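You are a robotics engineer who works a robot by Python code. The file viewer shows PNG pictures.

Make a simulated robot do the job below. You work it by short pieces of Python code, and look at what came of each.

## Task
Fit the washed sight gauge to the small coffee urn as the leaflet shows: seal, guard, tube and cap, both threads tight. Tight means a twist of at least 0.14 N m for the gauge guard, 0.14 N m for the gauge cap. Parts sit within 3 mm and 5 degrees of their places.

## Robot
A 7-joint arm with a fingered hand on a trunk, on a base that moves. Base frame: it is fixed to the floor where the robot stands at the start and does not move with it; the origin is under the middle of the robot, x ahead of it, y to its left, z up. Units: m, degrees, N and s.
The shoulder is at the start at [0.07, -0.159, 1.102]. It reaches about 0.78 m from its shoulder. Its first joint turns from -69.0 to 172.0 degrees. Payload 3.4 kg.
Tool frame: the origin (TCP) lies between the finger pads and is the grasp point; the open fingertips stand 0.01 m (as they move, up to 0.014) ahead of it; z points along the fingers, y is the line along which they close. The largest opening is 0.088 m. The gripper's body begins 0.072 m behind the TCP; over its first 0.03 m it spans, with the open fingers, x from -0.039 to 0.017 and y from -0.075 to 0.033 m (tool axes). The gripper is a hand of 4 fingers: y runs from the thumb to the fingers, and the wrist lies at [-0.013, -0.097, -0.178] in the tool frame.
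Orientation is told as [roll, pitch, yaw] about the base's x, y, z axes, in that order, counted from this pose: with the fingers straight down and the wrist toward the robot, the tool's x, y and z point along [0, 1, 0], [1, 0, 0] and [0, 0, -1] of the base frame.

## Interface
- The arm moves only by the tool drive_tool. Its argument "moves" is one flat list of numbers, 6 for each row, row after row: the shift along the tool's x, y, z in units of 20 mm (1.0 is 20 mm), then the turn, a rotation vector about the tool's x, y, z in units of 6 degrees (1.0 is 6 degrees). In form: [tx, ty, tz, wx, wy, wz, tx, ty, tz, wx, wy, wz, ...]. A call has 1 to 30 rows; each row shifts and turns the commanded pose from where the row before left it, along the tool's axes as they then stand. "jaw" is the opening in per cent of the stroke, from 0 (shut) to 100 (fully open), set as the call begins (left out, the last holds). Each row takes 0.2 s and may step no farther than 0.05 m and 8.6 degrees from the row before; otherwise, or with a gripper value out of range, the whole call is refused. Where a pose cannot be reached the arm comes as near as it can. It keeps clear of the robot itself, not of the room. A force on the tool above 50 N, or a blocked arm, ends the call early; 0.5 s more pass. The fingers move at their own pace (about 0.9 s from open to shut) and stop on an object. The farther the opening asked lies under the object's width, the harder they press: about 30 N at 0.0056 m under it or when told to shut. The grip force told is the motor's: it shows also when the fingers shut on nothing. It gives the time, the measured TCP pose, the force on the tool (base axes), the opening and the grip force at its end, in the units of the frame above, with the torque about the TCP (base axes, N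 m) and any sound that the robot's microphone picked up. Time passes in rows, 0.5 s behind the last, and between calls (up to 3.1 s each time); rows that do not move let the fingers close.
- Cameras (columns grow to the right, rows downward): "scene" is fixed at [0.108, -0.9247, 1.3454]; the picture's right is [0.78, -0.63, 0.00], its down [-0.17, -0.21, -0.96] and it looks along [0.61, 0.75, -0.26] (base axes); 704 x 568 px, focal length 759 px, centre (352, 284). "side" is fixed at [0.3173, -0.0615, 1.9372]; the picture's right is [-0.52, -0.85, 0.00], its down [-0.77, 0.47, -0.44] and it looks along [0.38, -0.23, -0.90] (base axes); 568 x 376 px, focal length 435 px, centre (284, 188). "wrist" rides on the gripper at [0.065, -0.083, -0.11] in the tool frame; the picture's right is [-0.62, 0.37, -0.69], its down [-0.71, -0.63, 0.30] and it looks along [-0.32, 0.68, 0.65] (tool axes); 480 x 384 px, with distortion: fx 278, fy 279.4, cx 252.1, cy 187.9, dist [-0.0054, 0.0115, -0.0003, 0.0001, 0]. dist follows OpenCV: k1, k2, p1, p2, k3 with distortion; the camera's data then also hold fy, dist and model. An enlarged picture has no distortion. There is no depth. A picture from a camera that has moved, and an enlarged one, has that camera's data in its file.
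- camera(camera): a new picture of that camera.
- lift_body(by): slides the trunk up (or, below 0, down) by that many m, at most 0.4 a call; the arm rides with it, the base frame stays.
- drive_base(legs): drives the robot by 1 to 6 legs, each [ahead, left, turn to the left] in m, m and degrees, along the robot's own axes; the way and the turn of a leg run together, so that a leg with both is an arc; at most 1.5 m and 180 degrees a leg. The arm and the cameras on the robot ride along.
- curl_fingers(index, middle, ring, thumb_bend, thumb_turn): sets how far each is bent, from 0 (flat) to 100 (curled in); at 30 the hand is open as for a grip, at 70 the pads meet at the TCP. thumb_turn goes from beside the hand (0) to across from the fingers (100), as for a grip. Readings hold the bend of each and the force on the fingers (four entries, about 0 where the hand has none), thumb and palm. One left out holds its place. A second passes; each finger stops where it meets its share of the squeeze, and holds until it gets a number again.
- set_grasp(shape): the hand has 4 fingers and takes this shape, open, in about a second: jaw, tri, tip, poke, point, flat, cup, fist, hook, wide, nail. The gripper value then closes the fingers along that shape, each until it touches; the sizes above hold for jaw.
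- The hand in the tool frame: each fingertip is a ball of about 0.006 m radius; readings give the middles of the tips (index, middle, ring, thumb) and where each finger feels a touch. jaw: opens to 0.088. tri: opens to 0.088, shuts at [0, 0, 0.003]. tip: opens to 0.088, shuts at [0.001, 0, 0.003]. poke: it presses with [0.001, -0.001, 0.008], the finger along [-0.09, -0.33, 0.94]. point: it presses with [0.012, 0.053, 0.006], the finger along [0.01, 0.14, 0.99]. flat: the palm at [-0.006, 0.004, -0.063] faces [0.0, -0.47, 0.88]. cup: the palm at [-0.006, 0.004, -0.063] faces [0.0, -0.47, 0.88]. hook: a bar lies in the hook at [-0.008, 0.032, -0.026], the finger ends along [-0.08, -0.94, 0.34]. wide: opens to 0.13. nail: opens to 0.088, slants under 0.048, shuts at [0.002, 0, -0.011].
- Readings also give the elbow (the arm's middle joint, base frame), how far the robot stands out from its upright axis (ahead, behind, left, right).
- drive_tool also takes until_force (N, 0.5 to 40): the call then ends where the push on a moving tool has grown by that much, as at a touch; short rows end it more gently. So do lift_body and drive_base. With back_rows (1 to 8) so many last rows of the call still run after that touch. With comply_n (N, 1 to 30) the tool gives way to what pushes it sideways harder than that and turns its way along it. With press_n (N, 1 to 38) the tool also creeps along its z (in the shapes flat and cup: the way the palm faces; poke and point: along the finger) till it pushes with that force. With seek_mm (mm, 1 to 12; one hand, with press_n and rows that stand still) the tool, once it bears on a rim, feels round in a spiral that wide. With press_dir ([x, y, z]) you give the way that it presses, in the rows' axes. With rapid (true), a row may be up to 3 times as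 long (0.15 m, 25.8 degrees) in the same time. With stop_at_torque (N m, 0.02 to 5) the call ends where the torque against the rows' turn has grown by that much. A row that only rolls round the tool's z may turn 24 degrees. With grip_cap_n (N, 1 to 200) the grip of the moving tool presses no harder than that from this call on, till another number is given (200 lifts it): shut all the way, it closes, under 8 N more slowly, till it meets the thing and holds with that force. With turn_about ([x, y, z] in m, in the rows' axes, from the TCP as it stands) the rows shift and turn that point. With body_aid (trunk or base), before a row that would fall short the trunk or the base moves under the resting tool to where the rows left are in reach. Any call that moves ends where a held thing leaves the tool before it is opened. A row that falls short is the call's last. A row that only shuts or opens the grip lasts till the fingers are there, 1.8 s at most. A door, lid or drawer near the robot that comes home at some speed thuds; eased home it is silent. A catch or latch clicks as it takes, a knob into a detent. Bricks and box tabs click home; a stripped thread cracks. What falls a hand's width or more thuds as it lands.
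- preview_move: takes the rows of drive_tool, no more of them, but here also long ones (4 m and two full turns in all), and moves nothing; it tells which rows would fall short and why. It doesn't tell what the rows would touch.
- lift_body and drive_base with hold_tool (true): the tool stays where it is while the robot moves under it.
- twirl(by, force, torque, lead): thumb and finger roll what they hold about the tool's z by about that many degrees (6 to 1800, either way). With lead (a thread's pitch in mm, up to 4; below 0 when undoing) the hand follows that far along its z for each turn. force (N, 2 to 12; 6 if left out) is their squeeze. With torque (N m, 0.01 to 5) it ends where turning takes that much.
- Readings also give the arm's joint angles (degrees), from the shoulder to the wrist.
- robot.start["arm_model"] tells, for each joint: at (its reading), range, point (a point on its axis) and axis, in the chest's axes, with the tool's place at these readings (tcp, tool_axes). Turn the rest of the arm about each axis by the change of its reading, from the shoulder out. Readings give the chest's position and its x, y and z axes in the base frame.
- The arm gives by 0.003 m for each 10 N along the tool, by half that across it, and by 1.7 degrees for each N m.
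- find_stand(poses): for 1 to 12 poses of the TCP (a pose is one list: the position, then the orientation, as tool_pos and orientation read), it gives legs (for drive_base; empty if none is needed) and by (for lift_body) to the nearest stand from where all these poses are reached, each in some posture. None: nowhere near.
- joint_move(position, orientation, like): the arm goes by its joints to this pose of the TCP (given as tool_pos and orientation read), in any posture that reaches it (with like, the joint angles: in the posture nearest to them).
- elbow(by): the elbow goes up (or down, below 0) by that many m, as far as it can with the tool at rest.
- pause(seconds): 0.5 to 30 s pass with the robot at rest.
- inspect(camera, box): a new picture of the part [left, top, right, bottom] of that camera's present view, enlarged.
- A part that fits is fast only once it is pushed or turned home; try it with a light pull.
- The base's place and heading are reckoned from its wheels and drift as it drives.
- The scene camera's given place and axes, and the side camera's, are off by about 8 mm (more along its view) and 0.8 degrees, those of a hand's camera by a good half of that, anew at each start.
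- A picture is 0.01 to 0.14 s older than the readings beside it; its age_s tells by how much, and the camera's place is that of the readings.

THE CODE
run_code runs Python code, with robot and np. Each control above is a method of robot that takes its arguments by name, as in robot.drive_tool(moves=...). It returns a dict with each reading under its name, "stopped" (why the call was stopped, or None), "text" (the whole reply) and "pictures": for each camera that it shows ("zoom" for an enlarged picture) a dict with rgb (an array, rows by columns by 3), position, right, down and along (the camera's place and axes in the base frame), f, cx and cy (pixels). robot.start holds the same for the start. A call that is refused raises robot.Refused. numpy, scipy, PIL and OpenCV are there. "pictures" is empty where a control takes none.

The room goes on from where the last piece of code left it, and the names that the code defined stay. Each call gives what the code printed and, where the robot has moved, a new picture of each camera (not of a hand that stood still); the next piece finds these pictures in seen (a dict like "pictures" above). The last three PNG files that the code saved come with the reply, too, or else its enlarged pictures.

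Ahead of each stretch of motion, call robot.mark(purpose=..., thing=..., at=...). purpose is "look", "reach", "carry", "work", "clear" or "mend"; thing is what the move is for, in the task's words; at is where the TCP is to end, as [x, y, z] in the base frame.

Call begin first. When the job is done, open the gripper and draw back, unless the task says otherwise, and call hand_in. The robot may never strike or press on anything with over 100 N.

Request:
begin()

```text
The code runs in /workdir/runs/start0.
time_s: 0.0
tool_pos: [0.2698, -0.4387, 1.2666]
orientation: [0.1, 0.0, 0.0]
contact_force: [-0.6, -0.1, 0.3]
moment: [-0.01, 0.01, 0.0]
grip_width: 0.0876
grasp_force: 0.0
shape: jaw
bend: [30.0, 30.0, 30.0, 30.0, 97.0]
finger forces: [0.0, 0.0, 0.0, 0.0, 0.0, 0.0]
fingertips: [[0.005, 0.0492, 0.0019], [-0.0093, 0.0502, 0.003], [-0.023, 0.0498, 0.0008], [-0.0005, -0.0495, 0.001]]
joint angles: [169.6, -3.9, -82.9, 84.8, 47.4, -91.0, -78.5]
elbow: [0.1229, -0.1675, 1.3761]
trunk travel left (down, up): [-0.724, 0.116]
robot x, y, heading: [-0.0001, 0.0012, 0.1]
stands out: [0.333, 0.225, 0.221, 0.493]
chest position: [0.0004, -0.0014, 1.1017]
chest axes: [[1.0, 0.0, 0.0001], [0.0, 1.0, 0.0013], [-0.0001, -0.0013, 1.0]]
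at 0 s; pictures: scene, wrist, side
```

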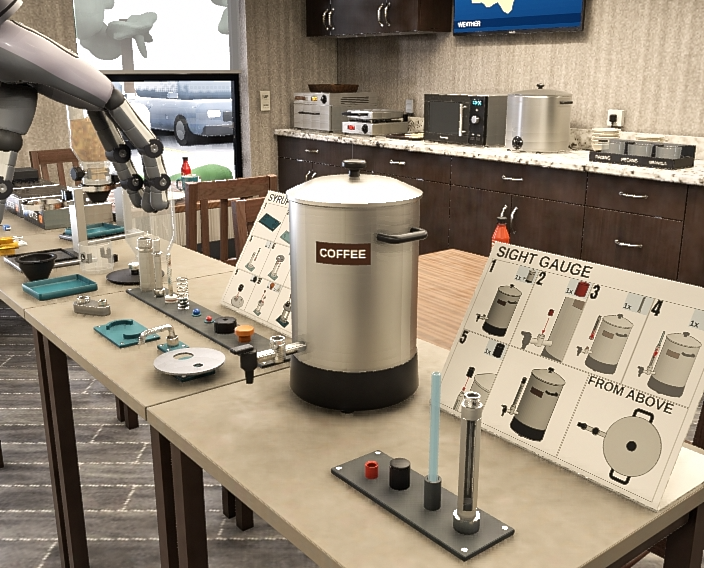

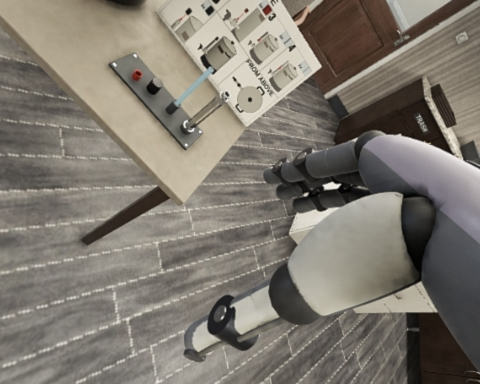

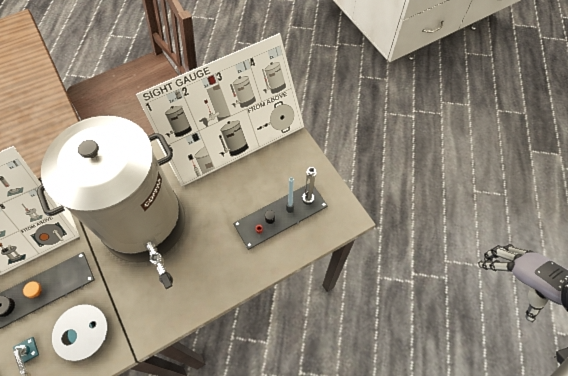

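```python
import numpy as np, json
from PIL import Image
print({k:v for k,v in robot.start.items() if k not in ('pictures','text')})
for k,p in robot.start['pictures'].items():
    print(k,{a:b for a,b in p.items() if a!='rgb'})
def insp(cam,box,name=None):
    r=robot.inspect(camera=cam,box=box)
    p=r['pictures']['zoom']
    if name: Image.fromarray(p['rgb']).save(name+'.png')
    return p
a=insp('scene',[470,240,600,370],'a')
b=insp('scene',[580,260,704,400],'b')
c=insp('scene',[435,330,585,460],'c')
print({k:v for k,v in a.items() if k!='rgb'},a['rgb'].shape)
```

```text
{'stopped': None, 'time_s': 0.0, 'tool_pos': [0.2698, -0.4387, 1.2666], 'orientation': [0.1, 0.0, 0.0], 'contact_force': [-0.6, -0.1, 0.3], 'moment': [-0.01, 0.01, 0.0], 'grip_width': 0.0876, 'grasp_force': 0.0, 'shape': 'jaw', 'bend': [30.0, 30.0, 30.0, 30.0, 97.0], 'finger forces': [0.0, 0.0, 0.0, 0.0, 0.0, 0.0], 'fingertips': [[0.005, 0.0492, 0.0019], [-0.0093, 0.0502, 0.003], [-0.023, 0.0498, 0.0008], [-0.0005, -0.0495, 0.001]], 'joint angles': [169.6, -3.9, -82.9, 84.8, 47.4, -91.0, -78.5], 'elbow': [0.1229, -0.1675, 1.3761], 'trunk travel left (down, up)': [-0.724, 0.116], 'robot x, y, heading': [-0.0001, 0.0012, 0.1], 'stands out': [0.333, 0.225, 0.221, 0.493], 'chest position': [0.0004, -0.0014, 1.1017], 'chest axes': [[1.0, 0.0, 0.0001], [0.0, 1.0, 0.0013], [-0.0001, -0.0013, 1.0]], 'arm_model': {'at': [169.6, -3.9, -82.92, 84.75, 47.41, -90.96, -78.49], 'range': [[-66.0, 170.0], [-23.0, 147.0], [-147.0, 147.0], [2.0, 144.0], [-164.0, 164.0], [-115.0, 115.0], [-172.0, 172.0]], 'point': [[0.0701, -0.0907, 0.0004], [0.0701, -0.1573, 0.0005], [0.0853, -0.1515, 0.0828], [0.1243, -0.1662, 0.2762], [0.1431, -0.2533, 0.3166], [0.1728, -0.448, 0.3435], [0.2059, -0.448, 0.2996]], 'axis': [[0.0, -1.0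, 0.0013], [0.9836, -0.0002, -0.1806], [0.1802, 0.0694, 0.9812], [0.9745, 0.1227, -0.1876], [0.1494, -0.9795, 0.135], [-0.7826, -0.2006, -0.5893], [0.6018, -0.0013, -0.7987]], 'slides': [False, False, False, False, False, False, False], 'tcp': [0.2696, -0.4357, 0.1656], 'tool_axes': [[0.0, 1.0, -0.0017], [1.0, 0.0, -0.0001], [-0.0001, -0.0017, -1.0]]}}
scene {'position': array([ 0.108 , -0.9247,  1.3454]), 'right': array([ 0.7757, -0.6311,  0.    ]), 'down': array([-0.1671, -0.2053, -0.9643]), 'along': array([ 0.6086,  0.748 , -0.2647]), 'f': 758.8, 'cx': 352.0, 'cy': 284.0, 'age_s': 0.068}
wrist {'position': array([ 0.188 , -0.3732,  1.3758]), 'right': array([ 0.3667, -0.6206,  0.6931]), 'down': array([-0.6297, -0.7139, -0.3061]), 'along': array([ 0.6848, -0.3243, -0.6527]), 'f': 278.0, 'cx': 252.1, 'cy': 187.9, 'fy': 279.4, 'dist': array([-0.0054,  0.0115, -0.0003,  0.0001,  0.    ]), 'model': 'radial', 'age_s': 0.028}
side {'position': array([ 0.3173, -0.0615,  1.9372]), 'right': array([-0.5193, -0.8546,  0.    ]), 'down': array([-0.767 ,  0.4661, -0.441 ]), 'along': array([ 0.3769, -0.229 , -0.8975]), 'f': 434.8, 'cx': 284.0, 'cy': 188.0, 'age_s': 0.059}
{'position': array([ 0.108 , -0.9247,  1.3454]), 'right': array([ 0.7757, -0.6311,  0.    ]), 'down': array([-0.1671, -0.2053, -0.9643]), 'along': array([ 0.6086,  0.748 , -0.2647]), 'f': 3315.3, 'cx': -447.6, 'cy': 192.2, 'age_s': 0.068} (568, 704, 3)
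at 0 s; pictures: a.png, b.png, c.png
```

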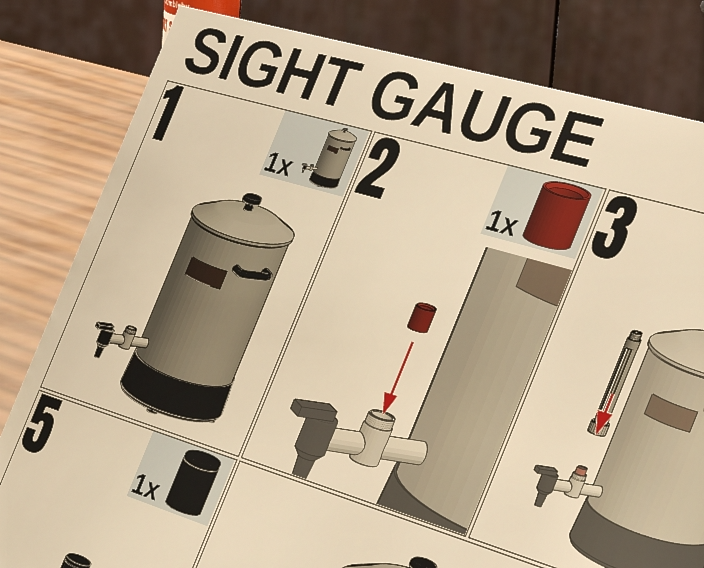

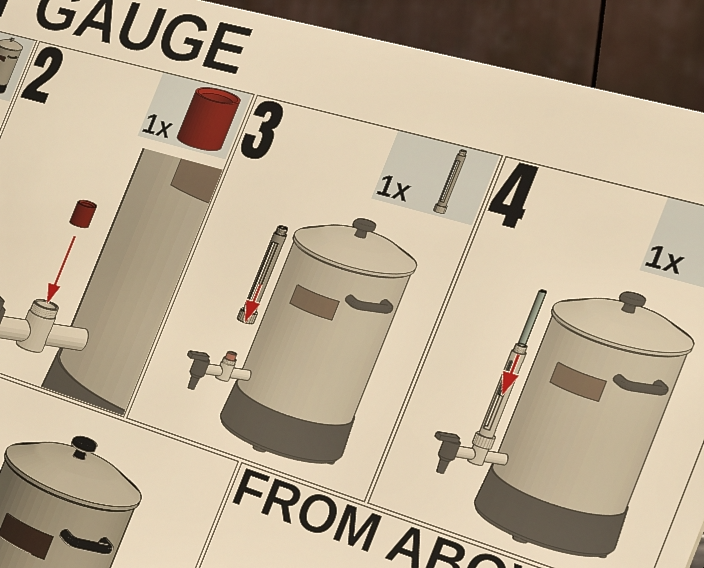

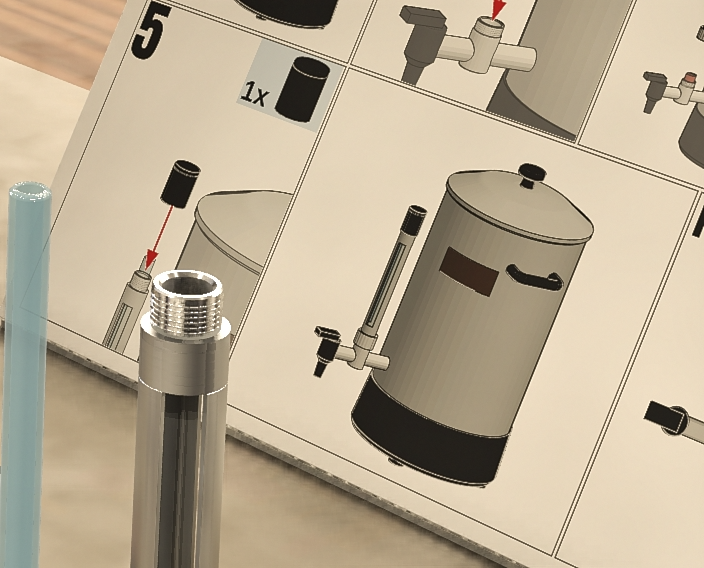

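```python
Z={}
Z['s_tap']=insp('scene',[225,315,320,395],'a')
Z['s_small']=insp('scene',[340,435,450,525],'b')
Z['s_tall']=insp('scene',[370,360,530,560],'c')
for k,p in Z.items(): print(k,p['f'],p['cx'],p['cy'],p['rgb'].shape)
```

```text
s_tap 5387.3 916.5 -220.1 (568, 704, 3)
s_small 4788.7 80.6 -953.0 (568, 704, 3)
s_tall 2154.9 73.7 -215.8 (568, 704, 3)
at 0 s; pictures: a.png, b.png, c.png
```

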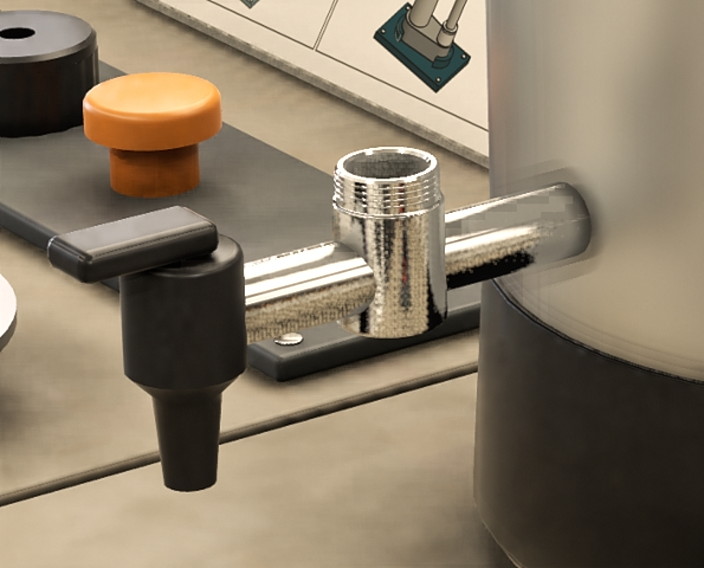

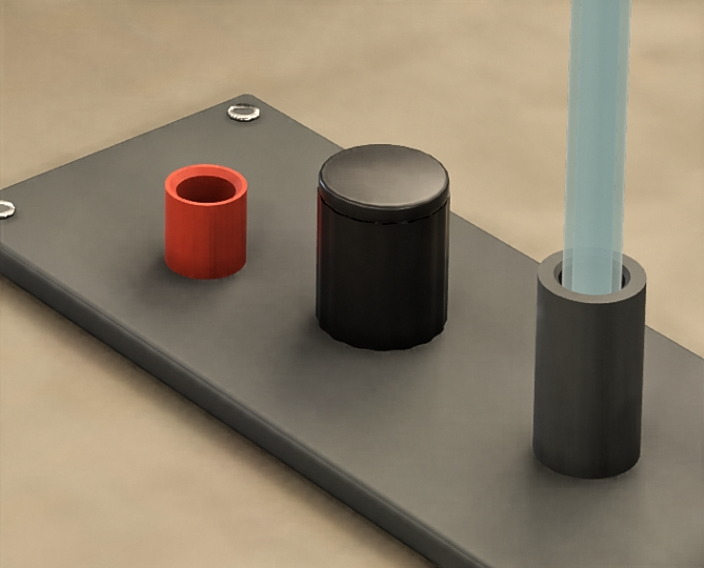

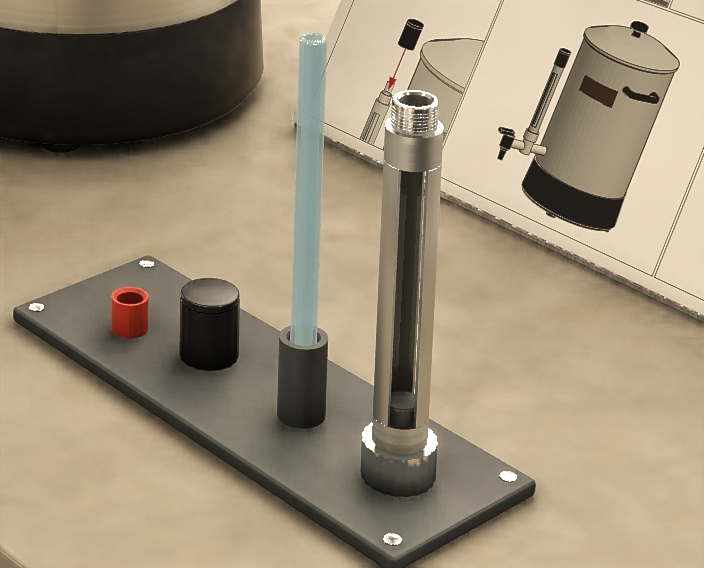

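```python
Z['d_tap']=insp('side',[115,230,210,295],'a')
Z['d_small']=insp('side',[225,190,320,255],'b')
Z['d_tall']=insp('side',[255,155,350,220],'c')
for k,p in Z.items(): print(k,p['f'],p['cx'],p['cy'],p['rgb'].shape)
```

```text
s_tap 5387.3 916.5 -220.1 (568, 704, 3)
s_small 4788.7 80.6 -953.0 (568, 704, 3)
s_tall 2154.9 73.7 -215.8 (568, 704, 3)
d_tap 2515.1 986.8 -243.0 (376, 568, 3)
d_small 2515.1 350.5 -11.6 (376, 568, 3)
d_tall 2515.1 177.0 190.9 (376, 568, 3)
at 0 s; pictures: a.png, b.png, c.png
```

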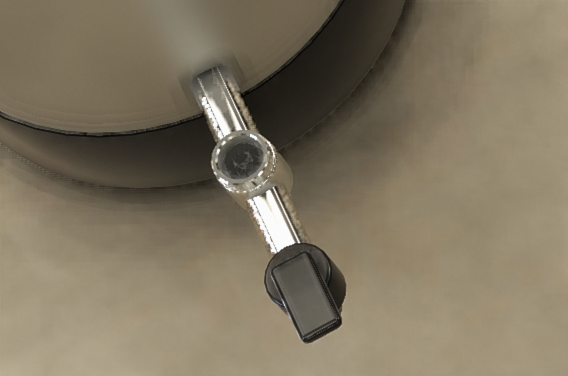

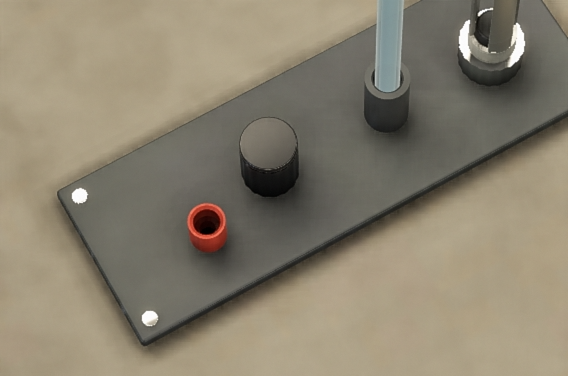

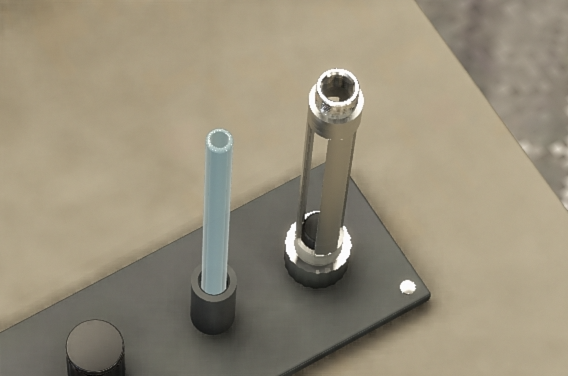

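```python
Z['w_tray']=insp('wrist',[100,45,225,155],'a')
p=Z['w_tray'];print({k:v for k,v in p.items() if k!='rgb'},p['rgb'].shape)
def ray(p,u,v):
    x=(u-p['cx'])/p['f']; y=(v-p['cy'])/p.get('fy',p['f'])
    d=np.array(p['right'])*x+np.array(p['down'])*y+np.array(p['along'])
    return np.array(p['position']),d/np.linalg.norm(d)
def tri(obs):
    A=np.zeros((3,3));b=np.zeros(3);R=[]
    for p,u,v in obs:
        o,d=ray(p,u,v);M=np.eye(3)-np.outer(d,d);A+=M;b+=M@o;R.append((o,d))
    X=np.linalg.solve(A,b)
    return X,[np.linalg.norm(np.cross(X-o,d)) for o,d in R]
def proj(p,X):
    d=np.array(X)-p['position'];z=d@p['along']
    return np.array([p['cx']+p['f']*(d@p['right'])/z,p['cy']+p.get('fy',p['f'])*(d@p['down'])/z])
np.set_printoptions(precision=4,suppress=True,linewidth=150)
O={'socket':[(Z['s_tap'],386,164),(Z['d_tap'],240,157)],
'seal':[(Z['s_small'],206,184),(Z['d_small'],206.5,220)],
'cap':[(Z['s_small'],383.5,176),(Z['d_small'],268.5,143.5)],
'tube':[(Z['s_tall'],312.5,39),(Z['d_tall'],219.5,140)],
'guard':[(Z['s_tall'],414,99),(Z['d_tall'],338,88)],
'holder':[(Z['s_small'],592,275),(Z['d_small'],387,82)],
'screw1':[(Z['s_tall'],147,263),(Z['d_small'],80,195)],
'screw2':[(Z['s_tall'],37,307),(Z['d_small'],150,318)],
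'screw3':[(Z['s_tall'],392,539),(Z['d_tall'],408,287)],
}
for k,o in O.items(): print(k,*tri(o))
Z['s_hand']=insp('scene',[0,90,190,240],'b')
Z['d_hand']=insp('side',[460,235,568,330],'c')
```

```text
{'position': array([ 0.188 , -0.3732,  1.3758]), 'right': array([ 0.3667, -0.6206,  0.6931]), 'down': array([-0.6297, -0.7139, -0.3061]), 'along': array([ 0.6848, -0.3243, -0.6527]), 'f': 975.0, 'cx': 554.3, 'cy': 498.8, 'age_s': 0.028} (384, 480, 3)
socket [0.7388 0.0402 0.9409] [np.float64(0.0002690728945666422), np.float64(0.00026907289456664095)]
seal [ 0.7122 -0.2228  0.8379] [np.float64(0.0012518180578503576), np.float64(0.0012518180578503083)]
cap [ 0.725  -0.2644  0.8529] [np.float64(0.0014526991391947627), np.float64(0.0014526991391949696)]
tube [ 0.7225 -0.3286  1.    ] [np.float64(0.0006045843818606999), np.float64(0.0006045843818608873)]
guard [ 0.7209 -0.3873  0.9928] [np.float64(0.0009666683269000863), np.float64(0.000966668326900105)]
holder [ 0.7219 -0.3274  0.8583] [np.float64(0.0024133022129293963), np.float64(0.0024133022129291166)]
screw1 [ 0.7602 -0.1801  0.8216] [np.float64(0.0012319461673823576), np.float64(0.0012319461673821518)]
screw2 [ 0.6901 -0.1788  0.8207] [np.float64(0.001443384205075879), np.float64(0.001443384205075897)]
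screw3 [ 0.6853 -0.4164  0.8202] [np.float64(0.001746531137388486), np.float64(0.0017465311373885085)]
at 0 s; pictures: a.png, b.png, c.png
```

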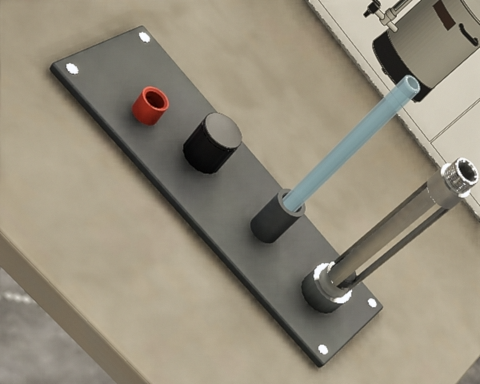

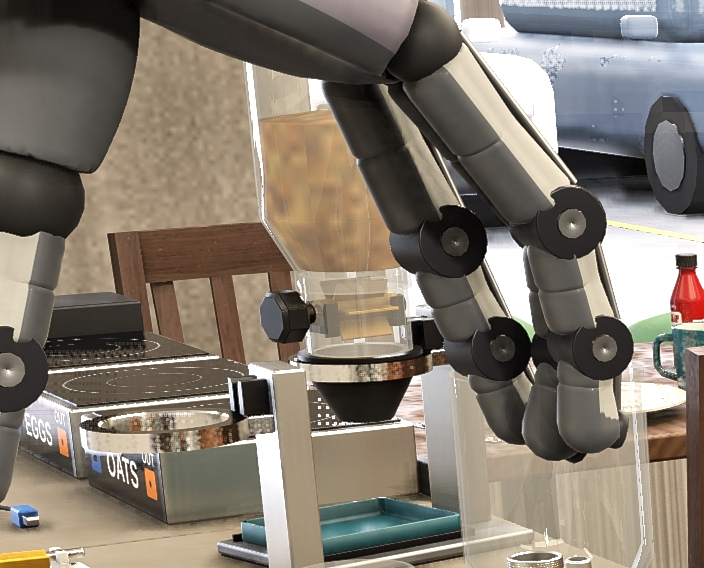

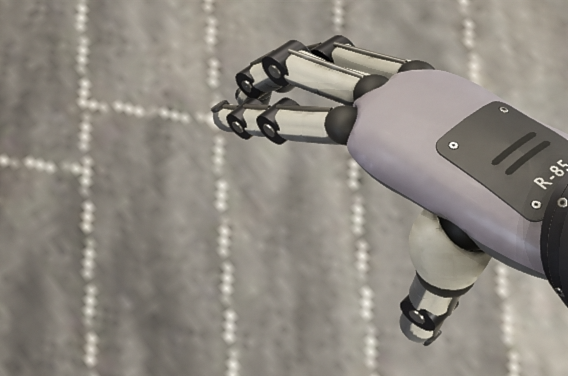

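```python
Z['s_urn']=insp('scene',[230,145,440,425],'a')
Z['d_urn']=insp('side',[20,105,215,295],'b')
Z['s_above']=insp('scene',[555,375,695,510],'c')
for k in ['s_urn','d_urn','s_hand','d_hand']:p=Z[k];print(k,p['f'],p['cx'],p['cy'],p['rgb'].shape)
```

```text
s_urn 1539.2 386.5 282.0 (568, 704, 3)
d_urn 860.4 562.0 164.3 (376, 568, 3)
s_hand 2811.5 1304.3 724.9 (568, 704, 3)
d_hand 1720.8 -556.0 -186.0 (376, 568, 3)
at 0 s; pictures: a.png, b.png, c.png
```

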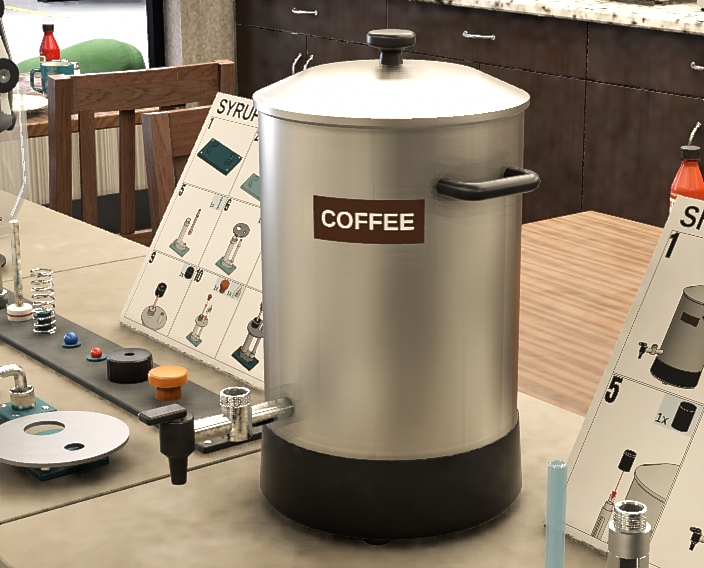

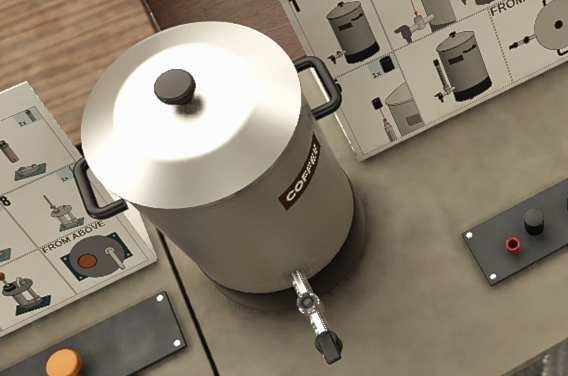

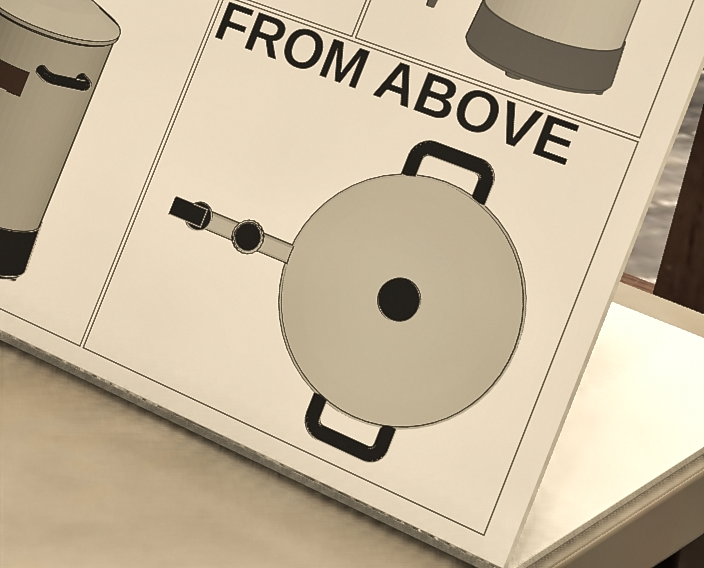

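```python
print('knob',*tri([(Z['s_urn'],391,34),(Z['d_urn'],174,85)]))
print('lever tip',*tri([(Z['s_tap'],66,250),(Z['d_tap'],322,330)]))
print('wall',*tri([(Z['s_tap'],565,215),(Z['d_tap'],212,85)]))
def hitz(p,u,v,z):
    o,d=ray(p,u,v);return o+d*(z-o[2])/d[2]
from scipy.optimize import least_squares
rim=[(Z['s_urn'],252.5,96),(Z['s_urn'],530,99),(Z['s_urn'],391,122),(Z['d_urn'],82,130),(Z['d_urn'],302,98),(Z['d_urn'],205,22),(Z['d_urn'],170,208),(Z['d_urn'],270,168),(Z['d_urn'],115,55)]
f=lambda q:[np.linalg.norm(hitz(p,u,v,q[2])[:2]-q[:2])-q[3] for p,u,v in rim]
s=least_squares(f,[.88,.03,1.15,.11]);print(s.x,s.fun)
for nm,(u,v) in {'tabcorner R':(376,226),'tab join':(137,363),'far':(303,128)}.items():
    print(nm,hitz(robot.start['pictures']['side'],u,v,0.813))
Ow=dict(seal=(155,98),cap=(223,129),tube=(411,84),guard=(463,172),screw1=(145,37),screw2=(72,69),screw3=(323,350))
for k,(u,v) in Ow.items():
    X,_=tri(O[k]);print(k,proj(Z['w_tray'],X),(u,v),*tri(O[k]+[(Z['w_tray'],u,v)]))
from scipy.spatial.transform import Rotation as Rot
R0=np.array([[0,1,0],[1,0,0],[0,0,-1.]]).T
def Rof(o): return Rot.from_euler('xyz',o,degrees=True).as_matrix()@R0
def oof(R): return Rot.from_matrix(R@R0.T).as_euler('xyz',degrees=True)
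AM=robot.start['arm_model']
def fk(q,full=False):
    R=np.eye(3);t=np.zeros(3);pts=[]
    for i in range(7):
        a=np.array(AM['axis'][i]);a=a/np.linalg.norm(a);p=np.array(AM['point'][i])
        pts.append(R@p+t)
        Ri=Rot.from_rotvec(a*np.radians(q[i]-AM['at'][i])).as_matrix()
        t=t+R@(p-Ri@p);R=R@Ri
    X=R@np.array(AM['tcp'])+t;Rt=R@np.array(AM['tool_axes']).T
    return (X,Rt,pts) if full else (X,Rt)
print(fk(AM['at'],True))
for yaw in [0,30,45,60,90,120,-45,-90]:
    poses=[[0.712,-0.223,0.832,0,0,yaw],[0.721,-0.387,0.97,0,0,yaw],[0.739,0.04,0.95,0,0,yaw],[0.739,0.04,1.12,0,0,yaw],[0.739,0.04,1.31,0,0,yaw]]
    try:
        r=robot.find_stand(poses=poses);print(yaw,r['text'])
    except Exception as e: print(yaw,e)
```

```text
knob [0.8943 0.0349 1.2111] [np.float64(0.0007245908830489593), np.float64(0.0007245908830493112)]
lever tip [0.6569 0.0415 0.9391] [np.float64(0.0001860890878438613), np.float64(0.00018608908784384148)]
wall [0.7854 0.0393 0.9177] [np.float64(0.0017466025574643389), np.float64(0.0017466025574642623)]
[0.8979 0.0373 1.158  0.1133] [ 0.0034 -0.0024  0.0011 -0.0028  0.001  -0.001  -0.0034 -0.0001  0.0043]
tabcorner R [ 0.5575 -0.5048  0.813 ]
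tab join [0.5722 0.1974 0.813 ]
far [ 0.9355 -0.5058  0.813 ]
seal [150.4795  96.637 ] (155, 98) [ 0.7123 -0.2239  0.8386] [np.float64(0.00044546119855553613), np.float64(0.002220288519354685), np.float64(0.001828700488605321)]
cap [217.1155 128.741 ] (223, 129) [ 0.7252 -0.2655  0.8542] [np.float64(0.0004570692019522884), np.float64(0.0027442093498116003), np.float64(0.002424827058211851)]
tube [403.7646  84.8738] (411, 84) [ 0.7225 -0.3296  1.0017] [np.float64(0.0010521679248286055), np.float64(0.002067489199972229), np.float64(0.002739376166048018)]
guard [457.8203 171.0044] (463, 172) [ 0.7208 -0.3883  0.9939] [np.float64(0.00024626199980719044), np.float64(0.0021112295231443252), np.float64(0.0020336648755850495)]
screw1 [139.3536  35.239 ] (145, 37) [ 0.7604 -0.1815  0.8225] [np.float64(0.00017421682154342589), np.float64(0.0025149595272852708), np.float64(0.0023761006281072016)]
screw2 [67.2224 66.6516] (72, 69) [ 0.6902 -0.18    0.8212] [np.float64(0.0007348600195663291), np.float64(0.0024051250484971006), np.float64(0.0019065199322490752)]
screw3 [315.1549 346.2813] (323, 350) [ 0.6848 -0.4187  0.822 ] [np.float64(0.0004133021614503339), np.float64(0.0038944967030562923), np.float64(0.0037210048149613623)]
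(array([ 0.2696, -0.4357,  0.1656]), array([[ 0.    ,  1.    , -0.0001],
       [ 1.    ,  0.    , -0.0017],
       [-0.0017, -0.0001, -1.    ]]), [array([ 0.0701, -0.0907,  0.0004]), array([ 0.0701, -0.1573,  0.0005]), array([ 0.0853, -0.1515,  0.0828]), array([ 0.1243, -0.1662,  0.2762]), array([ 0.1431, -0.2533,  0.3166]), array([ 0.1728, -0.448 ,  0.3435]), array([ 0.2059, -0.448 ,  0.2996])])
0 legs: [[0.225, 0.075, 0.0]]
by: 0.1
30 legs: [[0.3, 0.075, 0.0]]
by: 0.1
45 legs: [[0.3, 0.0, 0.0]]
by: 0.1
60 legs: [[0.3, 0.0, 0.0]]
by: 0.1
90 legs: [[0.3, -0.075, 0.0], [0.0, 0.0, 15.0]]
by: 0.1
120 legs: [[0.375, 0.0, 0.0], [0.0, 0.0, 15.0]]
by: 0.1
-45 legs: [[0.3, 0.075, 0.0]]
by: 0.1
-90 legs: [[0.3, 0.15, 0.0]]
by: 0.1
at 0 s; pictures: scene, wrist, side
```

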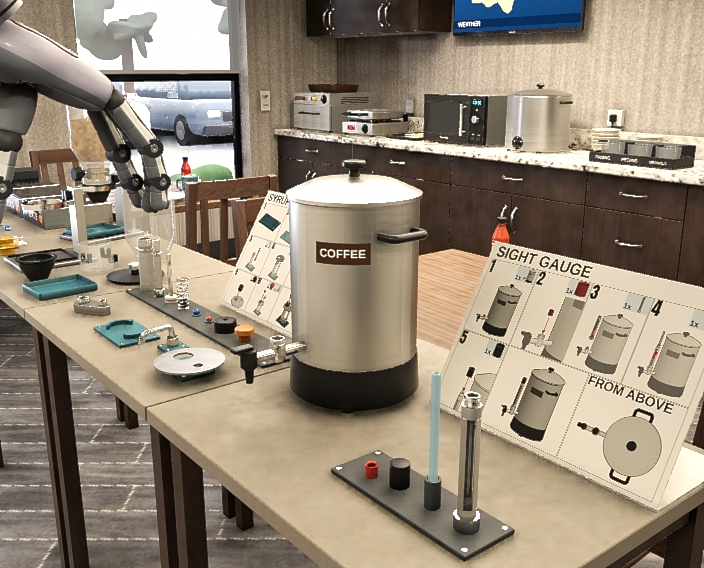

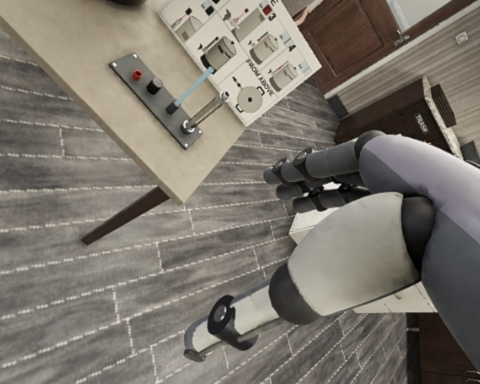

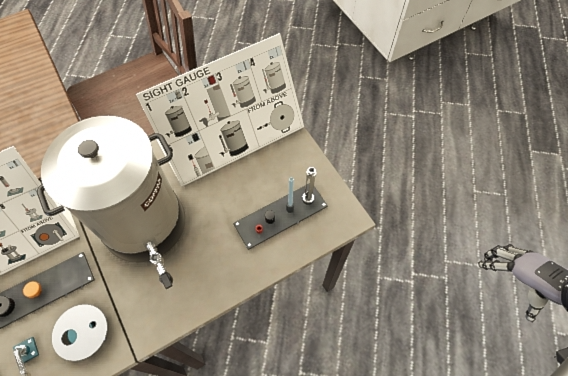

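```python
rng=np.array(AM['range']);lo,hi=rng[:,0],rng[:,1]
rs=np.random.RandomState(0)
def ik_margin(X,R,base,chz,q0=None,n=4):
    # X in base frame -> chest frame
    c=Rot.from_euler('z',base[2],degrees=True).as_matrix()
    Xc=c.T@(np.array(X)-[base[0],base[1],chz]);Rc=c.T@R
    best=None
    for i in range(n):
        q=np.array(q0 if (q0 is not None and i==0) else np.clip(np.array([110,30,-50,70,40,-60,-60])+rs.randn(7)*30*(i>0),lo+1,hi-1),float)
        def f(q):
            x,r=fk(q)
            m=np.minimum(q-lo,hi-q)
            return np.r_[(x-Xc)*1000,Rot.from_matrix(r@Rc.T).as_rotvec()*300,0.02*np.maximum(0,35-m)]
        s=least_squares(f,np.clip(q,lo+.01,hi-.01),bounds=(lo,hi),max_nfev=60)
        if best is None or s.cost<best.cost: best=s
        if best.cost<0.01:break
    q=best.x
    return q,np.linalg.norm(best.fun[:6]),np.minimum(q-lo,hi-q).min()
PTS={'seal':[0.712,-0.223,0.832],'guard':[0.721,-0.387,0.97],'tubeup':[0.722,-0.33,1.10],'sock':[0.739,0.04,0.95],'top':[0.739,0.04,1.11],'hi':[0.739,0.04,1.31]}
for base,chz in [((0.225,0.075,0),1.2),((0.25,0.075,0),1.15)]:
  for yaw in [-30,0,30]:
    print(base,chz,yaw)
    for k,X in PTS.items():
        q,e,m=ik_margin(X,Rof([0,0,yaw]),base,chz,n=2);print('  ',k,q.round(0),round(e,1),round(m))
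```

```text
(0.225, 0.075, 0) 1.2 -30
   seal [116.  34.   6. 105.  29.  35. -36.] 0.0 39
   guard [135.  22. -32.  94.  92. -11. -92.] 0.0 35
   tubeup [148.   1. -40. 102.  57. -23. -47.] 0.0 22
   sock [122.   9.  38. 105.  76.  58. -54.] 0.0 32
   top [155.  -3.  27. 104. -60. -46.  96.] 0.0 15
   hi [161.   5.  39.  77. -50. -76.  70.] 0.0 9
(0.225, 0.075, 0) 1.2 0
   seal [110.  63.  26. 102.  28.  23. -91.] 0.0 42
   guard [ 132.   28.  -35.   85.   74.  -34. -102.] 0.0 38
   tubeup [142.   4. -49.  95.  75. -48. -87.] 0.0 27
   sock [128.  12.  30. 111.  59.  35. -65.] 0.0 33
   top [ 155.   10.   28.  110.  110.   31. -107.] 0.0 15
   hi [164.  12.  36.  84. -42. -60.  39.] 0.0 6
(0.225, 0.075, 0) 1.2 30
   seal [ 116.   51.    8.   92.   52.  -11. -128.] 0.0 44
   guard [ 127.   38.  -29.   68.   51.  -53. -109.] 0.0 43
   tubeup [ 136.   11.  -51.   81.   70.  -70. -106.] 0.0 34
   sock [128.  18.  25. 109.  48.  13. -86.] 0.0 35
   top [156.  10.  19. 108. -12. -16. -11.] 0.0 14
   hi [170. -17.  -8.  82.  42. -61. -41.] 0.0 0
(0.25, 0.075, 0) 1.15 -30
   seal [127.  12. -13. 117.  11.  27.   3.] 0.0 27
   guard [137.  10. -45. 101.  90. -24. -83.] 0.0 33
   tubeup [151.  -6. -48. 104.  58. -33. -48.] 0.0 17
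   sock [138.   3.  33. 112.  89.  50. -54.] 0.0 26
   top [142.  23.  57. 106. -83. -79. 102.] 0.0 28
   hi [160.   9.  50.  72. -57. -89.  70.] 0.0 10
(0.25, 0.075, 0) 1.15 0
   seal [133.  67.   9. 114.  36.  26. -99.] 0.0 30
   guard [ 135.   18.  -48.   92.   81.  -45. -103.] 0.0 35
   tubeup [144.  -2. -58.  97.  74. -58. -85.] 0.0 21
   sock [138.  16.  32. 119.  68.  38. -71.] 0.0 25
   top [165.  10.  28. 112. -56. -34.  62.] 0.0 5
   hi [148.  25.  72.  78. -69. -86.  49.] 0.0 22
(0.25, 0.075, 0) 1.15 30
   seal [ 133.   48.   -6.  104.   59.  -12. -133.] 0.0 37
   guard [ 135.   30.  -41.   76.   58.  -60. -112.] 0.0 35
   tubeup [ 138.    6.  -60.   84.   72.  -79. -106.] 0.0 29
   sock [ 136.   26.   30.  117.   69.   20. -108.] 0.0 27
   top [164.  14.  22. 110. -20. -24.  -2.] 0.0 6
   hi [170. -23. -19.  74.  50. -75. -41.] 7.2 0
at 0 s; pictures: none, as the robot has not moved
```

```python
for base,chz in [((0.18,0.0,0),1.2),((0.22,0.0,0),1.2),((0.17,0.04,0),1.2),((0.2,0.04,0),1.2)]:
  for yaw in [-20,10]:
    print(base,chz,yaw)
    q=[130,20,-20,80,60,-40,-80]
    for k,X in PTS.items():
        q,e,m=ik_margin(X,Rof([0,0,yaw]),base,chz,q0=q,n=1);print('  ',k,q.round(0),round(e,1),round(m))
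```

```text
(0.18, 0.0, 0) 1.2 -20
   seal [114.  12.   2.  99.  27.  25. -21.] 0.0 35
   guard [137.  26. -17.  94.  47.  -1. -59.] 0.0 33
   tubeup [151.   5. -24. 100.  28. -17. -25.] 0.0 19
   sock [122.  -9.  33.  86.  91.  45. -68.] 0.0 14
   top [123.  11.  64.  86.  86.  75. -87.] 0.0 34
   hi [ 138.    1.   66.   55.  107.   88. -115.] 0.0 24
(0.18, 0.0, 0) 1.2 10
   seal [108.  42.  23.  96.  22.  16. -75.] 0.0 48
   guard [135.  34. -16.  85.  47. -23. -89.] 0.0 35
   tubeup [146.   5. -33.  93.  63. -40. -82.] 0.0 24
   sock [119.   5.  37.  93.  72.  32. -87.] 0.0 28
   top [ 127.   18.   58.   92.   92.   53. -115.] 0.0 41
   hi [ 131.   13.   81.   63.  101.   80. -139.] 0.0 33
(0.22, 0.0, 0) 1.2 -20
   seal [116.  20.   6. 108.  24.  34. -26.] 0.0 36
   guard [143.  29. -20. 104.  -3.   4. -14.] 0.0 27
   tubeup [156.   1. -28. 109.  49. -17. -46.] 0.0 14
   sock [123.  -4.  38.  97.  83.  51. -59.] 0.0 19
   top [129.  12.  61.  96.  90.  73. -80.] 0.0 35
   hi [ 142.    7.   69.   68.  106.   89. -107.] 0.0 26
(0.22, 0.0, 0) 1.2 10
   seal [111.  49.  22. 106.  16.  22. -75.] 0.0 38
   guard [ 135.   22.  -31.   95.   79.  -34. -113.] 0.0 35
   tubeup [149.   1. -38. 103.  71. -43. -91.] 0.0 21
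   sock [125.   3.  35. 103.  65.  32. -73.] 0.0 26
   top [ 133.   20.   56.  102.   91.   52. -108.] 0.0 37
   hi [ 135.   18.   80.   76.  103.   80. -132.] 0.0 35
(0.17, 0.04, 0) 1.2 -20
   seal [112.  27.   9.  94.  32.  26. -43.] 0.0 50
   guard [129.  20. -27.  85.  72. -15. -75.] 0.0 41
   tubeup [146.   6. -31.  92.  42. -23. -39.] 0.0 24
   sock [123.  -4.  29.  89.  89.  41. -69.] 0.0 19
   top [130.  13.  53.  88.  92.  66. -90.] 0.0 36
   hi [ 139.    7.   64.   59.  106.   86. -117.] 0.0 29
(0.17, 0.04, 0) 1.2 10
   seal [ 105.   49.   28.   90.   40.   12. -100.] 0.0 54
   guard [128.  32. -22.  74.  54. -33. -90.] 0.0 42
   tubeup [140.   8. -38.  84.  64. -47. -82.] 0.0 30
   sock [120.  10.  34.  94.  71.  29. -90.] 0.0 33
   top [ 128.   23.   55.   93.   93.   50. -120.] 0.0 42
   hi [ 130.   19.   83.   65.  100.   81. -143.] 0.0 29
(0.2, 0.04, 0) 1.2 -20
   seal [114.  34.  12. 102.  28.  32. -45.] 0.0 42
   guard [ 143.   43.  -12.   93.  102.    9. -131.] 0.0 27
   tubeup [ 163.   36.   -9.  100.  119.   26. -142.] 0.0 7
   sock [121.   4.  38.  97.  77.  51. -63.] 0.0 27
   top [129.  18.  59.  97.  87.  72. -85.] 0.0 41
   hi [ 142.   12.   66.   69.  106.   87. -111.] 0.0 28
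(0.2, 0.04, 0) 1.2 10
   seal [111.  50.  20.  98.  17.  14. -77.] 0.0 46
   guard [136.  38. -20.  82.  44. -27. -90.] 0.0 34
   tubeup [145.   8. -39.  92.  65. -45. -87.] 0.0 25
   sock [126.   6.  29. 102.  64.  26. -76.] 0.0 29
   top [ 135.   24.   51.  101.   93.   48. -114.] 0.0 35
   hi [ 134.   22.   80.   74.  102.   80. -137.] 0.0 35
at 0 s; pictures: none, as the robot has not moved
```

```python
LOG=[]
def show(r,keys=('time_s','tool_pos','orientation','contact_force','moment','grip_width','grasp_force','finger forces','fingertips','joint angles','elbow','stopped')):
    print(r['text'])
def rec(r):
    global S
    S=r;LOG.append({k:v for k,v in r.items() if k!='pictures'});return r
robot.mark(purpose='reach',thing='seal',at=[0.712,-0.224,0.834])
r=rec(robot.drive_base(legs=[[0.18,0.04,0]]));print(r['stopped'],r['tool_pos'],r['robot x, y, heading'])
r=rec(robot.lift_body(by=0.09,hold_tool=True));print(r['stopped'],r['tool_pos'])
r=rec(robot.set_grasp(shape='tip'));show(r)
```

```text
None [0.4495, -0.399, 1.265] [0.1795, 0.0403, -0.1]
None [0.4469, -0.3996, 1.266]
time_s: 4.8
tool_pos: [0.4469, -0.3997, 1.2664]
orientation: [0.1, 0.0, -0.1]
contact_force: [-0.7, -1.0, -0.1]
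moment: [0.01, 0.0, 0.01]
grip_width: 0.0831
grasp_force: 0.2
shape: tip
bend: [31.0, 90.0, 92.0, 33.0, 97.0]
finger forces: [0.1, 0.1, 0.0, 0.0, 0.0, 0.0]
fingertips: [[0.0, 0.0492, 0.0022], [-0.0082, -0.0027, -0.0354], [-0.0215, -0.0066, -0.0421], [-0.0005, -0.0495, 0.001]]
joint angles: [168.6, -5.6, -81.0, 103.6, 50.0, -78.1, -90.2]
elbow: [0.3086, -0.1211, 1.4673]
trunk travel left (down, up): [-0.814, 0.026]
robot x, y, heading: [0.1796, 0.0404, -0.1]
stands out: [0.326, 0.243, 0.245, 0.487]
chest position: [0.1783, 0.0384, 1.1919]
chest axes: [[1.0, -0.0013, 0.0001], [0.0013, 1.0, 0.0013], [-0.0001, -0.0013, 1.0]]
at 5 s; pictures: scene, wrist, side
```

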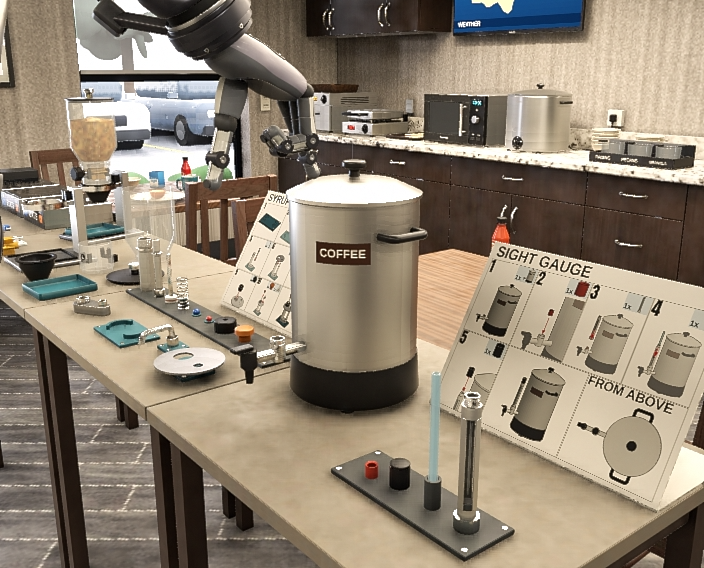

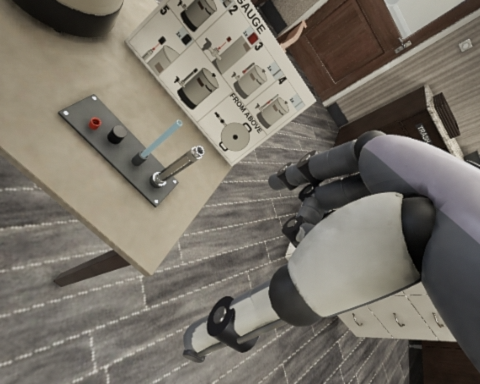

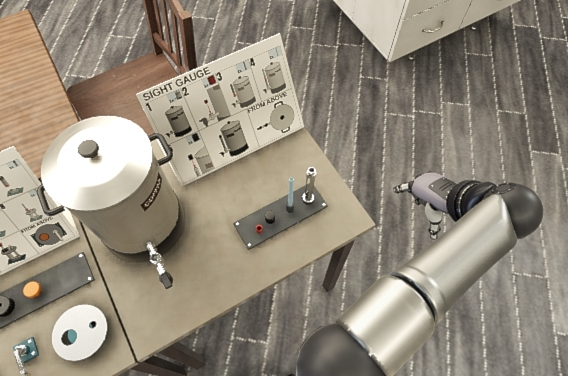

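```python
ST={}
def snap(key,cam,box,name=None):
    p=insp(cam,box,name);p['tool']=(np.array(S['tool_pos']),Rof(S['orientation']));p['cam']=cam;p['tips']=np.array(S['fingertips']);Z[key]=p;return p
snap('s_hand1','scene',[150,40,350,200],'a')
snap('d_hand1','side',[380,160,500,245],'b')
snap('w_tray1','wrist',[50,85,215,215],'c')
X,R=Z['s_hand1']['tool']
for i in (0,3):
    t=X+R@Z['s_hand1']['tips'][i];print(t,proj(Z['s_hand1'],t),proj(Z['d_hand1'],t))
for k in Ow: print(k,proj(Z['w_tray1'],tri(O[k])[0]))
```

```text
[ 0.4961 -0.3998  1.2642] [586.8595 473.9449] [ 97.9076 128.9857]
[ 0.3974 -0.4001  1.2654] [228.2667 503.8868] [264.4751 332.2888]
seal [130.0771 105.5152]
cap [198.5658 134.1701]
tube [369.8498 112.0329]
guard [428.343  191.7317]
screw1 [125.4599  38.0291]
screw2 [42.9584 80.3765]
screw3 [302.1776 336.5597]
at 5 s; pictures: a.png, b.png, c.png
```

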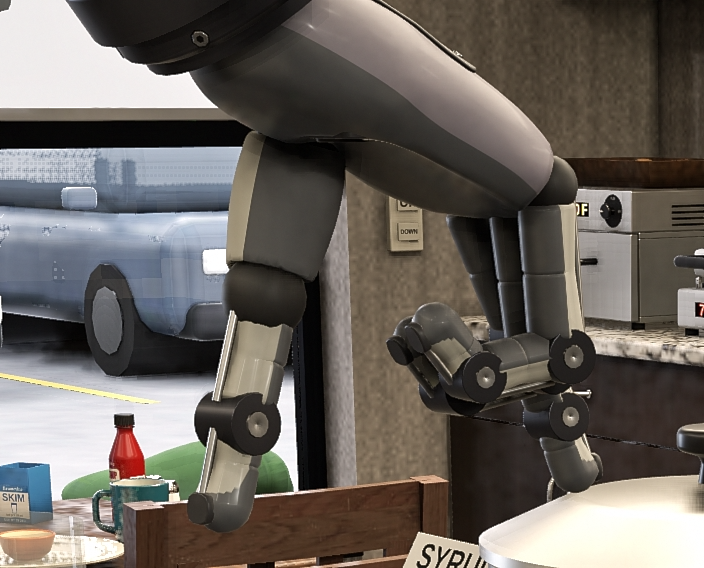

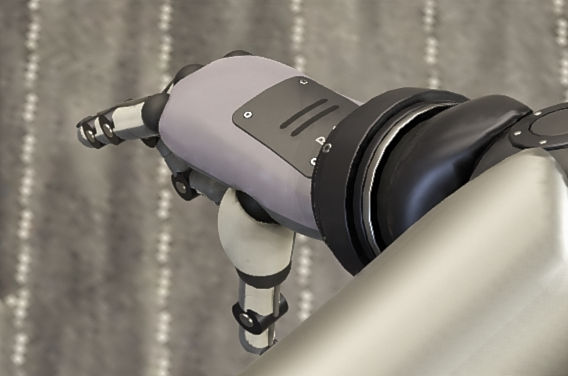

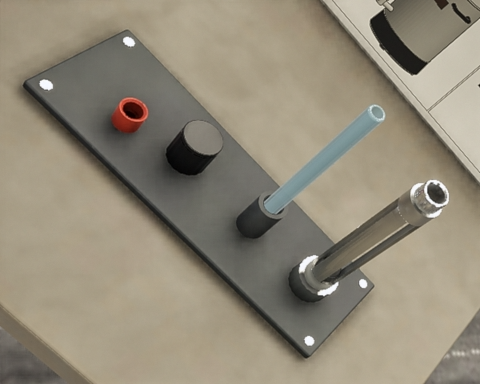

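```python
from scipy.spatial.transform import Slerp
def cur(): return np.array(S['tool_pos'],float),Rof(S['orientation'])
CMD=[None]
def plan(wps,start=None,step=0.035,astep=6.0,blend=0.05,nmin=2):
    """wps: list of (pos,R); rounded polyline, eased timing; returns list of poses"""
    X0,Ra=start if start is not None else (CMD[0] or cur())
    P=[np.array(X0)]+[np.array(w[0],float) for w in wps];Rs=[Ra]+[w[1] for w in wps]
    pts=[P[0]];par=[0.]
    def seg(a,b,ta,tb):
        for s in np.linspace(0,1,30)[1:]: pts.append(a+(b-a)*s);par.append(ta+(tb-ta)*s)
    a=P[0];ta=0.
    for i in range(1,len(P)-1):
        l0=np.linalg.norm(P[i]-P[i-1])+1e-9;l1=np.linalg.norm(P[i+1]-P[i])+1e-9
        bl=blend[i-1] if isinstance(blend,(list,tuple)) else blend
        b0=min(bl,l0*.5);b1=min(bl,l1*.5)
        e=P[i]+(P[i-1]-P[i])*b0/l0;g=P[i]+(P[i+1]-P[i])*b1/l1;te=i-b0/l0;tg=i+b1/l1
        seg(a,e,ta,te)
        for s in np.linspace(0,1,30)[1:]:
            pts.append((1-s)**2*e+2*s*(1-s)*P[i]+s*s*g);par.append((1-s)**2*te+2*s*(1-s)*i+s*s*tg)
        a=g;ta=tg
    seg(a,P[-1],ta,len(P)-1.)
    pts=np.array(pts);par=np.clip(par,0,len(P)-1)
    sl=Slerp(np.arange(len(P)),Rot.from_matrix(np.array(Rs)));rr=sl(par)
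    ds=np.maximum(np.linalg.norm(np.diff(pts,axis=0),axis=1)/step,np.degrees((rr[:-1].inv()*rr[1:]).magnitude())/astep)+1e-9
    L=np.r_[0,np.cumsum(ds)]
    n=max(nmin,int(np.ceil(L[-1]))+2) if L[-1]>1 else nmin
    w=np.array([min(1,(i+1)/3,(n-i)/3) for i in range(n)])
    while L[-1]*w.max()/w.sum()>1.05:
        n+=1;w=np.array([min(1,(i+1)/3,(n-i)/3) for i in range(n)])
    s=np.cumsum(w)/w.sum()*L[-1]
    out=[(np.array([np.interp(x,L,pts[:,j]) for j in range(3)]),sl(min(np.interp(x,L,par),len(P)-1)).as_matrix()) for x in s]
    return (X0,Ra),out
def rows_of(st,out):
    X,R=st;m=[]
    for Xn,Rn in out:
        m+=list(R.T@(Xn-X)/0.02)+list(np.degrees(Rot.from_matrix(R.T@Rn).as_rotvec())/6);X,R=Xn,Rn
    return [round(float(v),5) for v in m]
def brief(r):
    print({k:r.get(k) for k in ('time_s','stopped','tool_pos','orientation','contact_force','moment','grip_width','grasp_force','finger forces','joint angles')})
    print('tips',r['fingertips'][0],r['fingertips'][3])
    known=('time_s','tool_pos','orientation','contact_force','moment','grip_width','grasp_force','shape','bend','finger forces','fingertips','joint angles','elbow','trunk travel','robot x','stands out','chest')
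    for l in r['text'].split('\n'):
        if not l.startswith(known): print('  >>',l)
def go(wps,step=0.035,astep=6.0,blend=0.05,nmin=2,hold=0,start=None,**kw):
    st,out=plan(wps,start,step,astep,blend,nmin)
    m=rows_of(st,out)+[0.]*6*hold
    r=rec(robot.drive_tool(moves=m,**kw))
    CMD[0]=out[-1] if not r['stopped'] and 'press_n' not in kw and 'comply_n' not in kw else None
    brief(r);return r
def pv(wps,**kw):
    st,out=plan(wps,**kw);print(len(out),'rows',robot.preview_move(moves=rows_of(st,out))['text'])
def Y(y): return Rof([0,0,y])
pv([([0.67,-0.225,1.03],Y(20)),([0.712,-0.224,0.90],Y(20))])
```

```text
17 rows every row is in reach
fingertips at the last pose, as now bent (base frame): [[0.759, -0.206, 0.898], [0.713, -0.231, 0.935], [0.714, -0.244, 0.942], [0.666, -0.239, 0.899]]
at 5 s; pictures: scene, wrist, side
```

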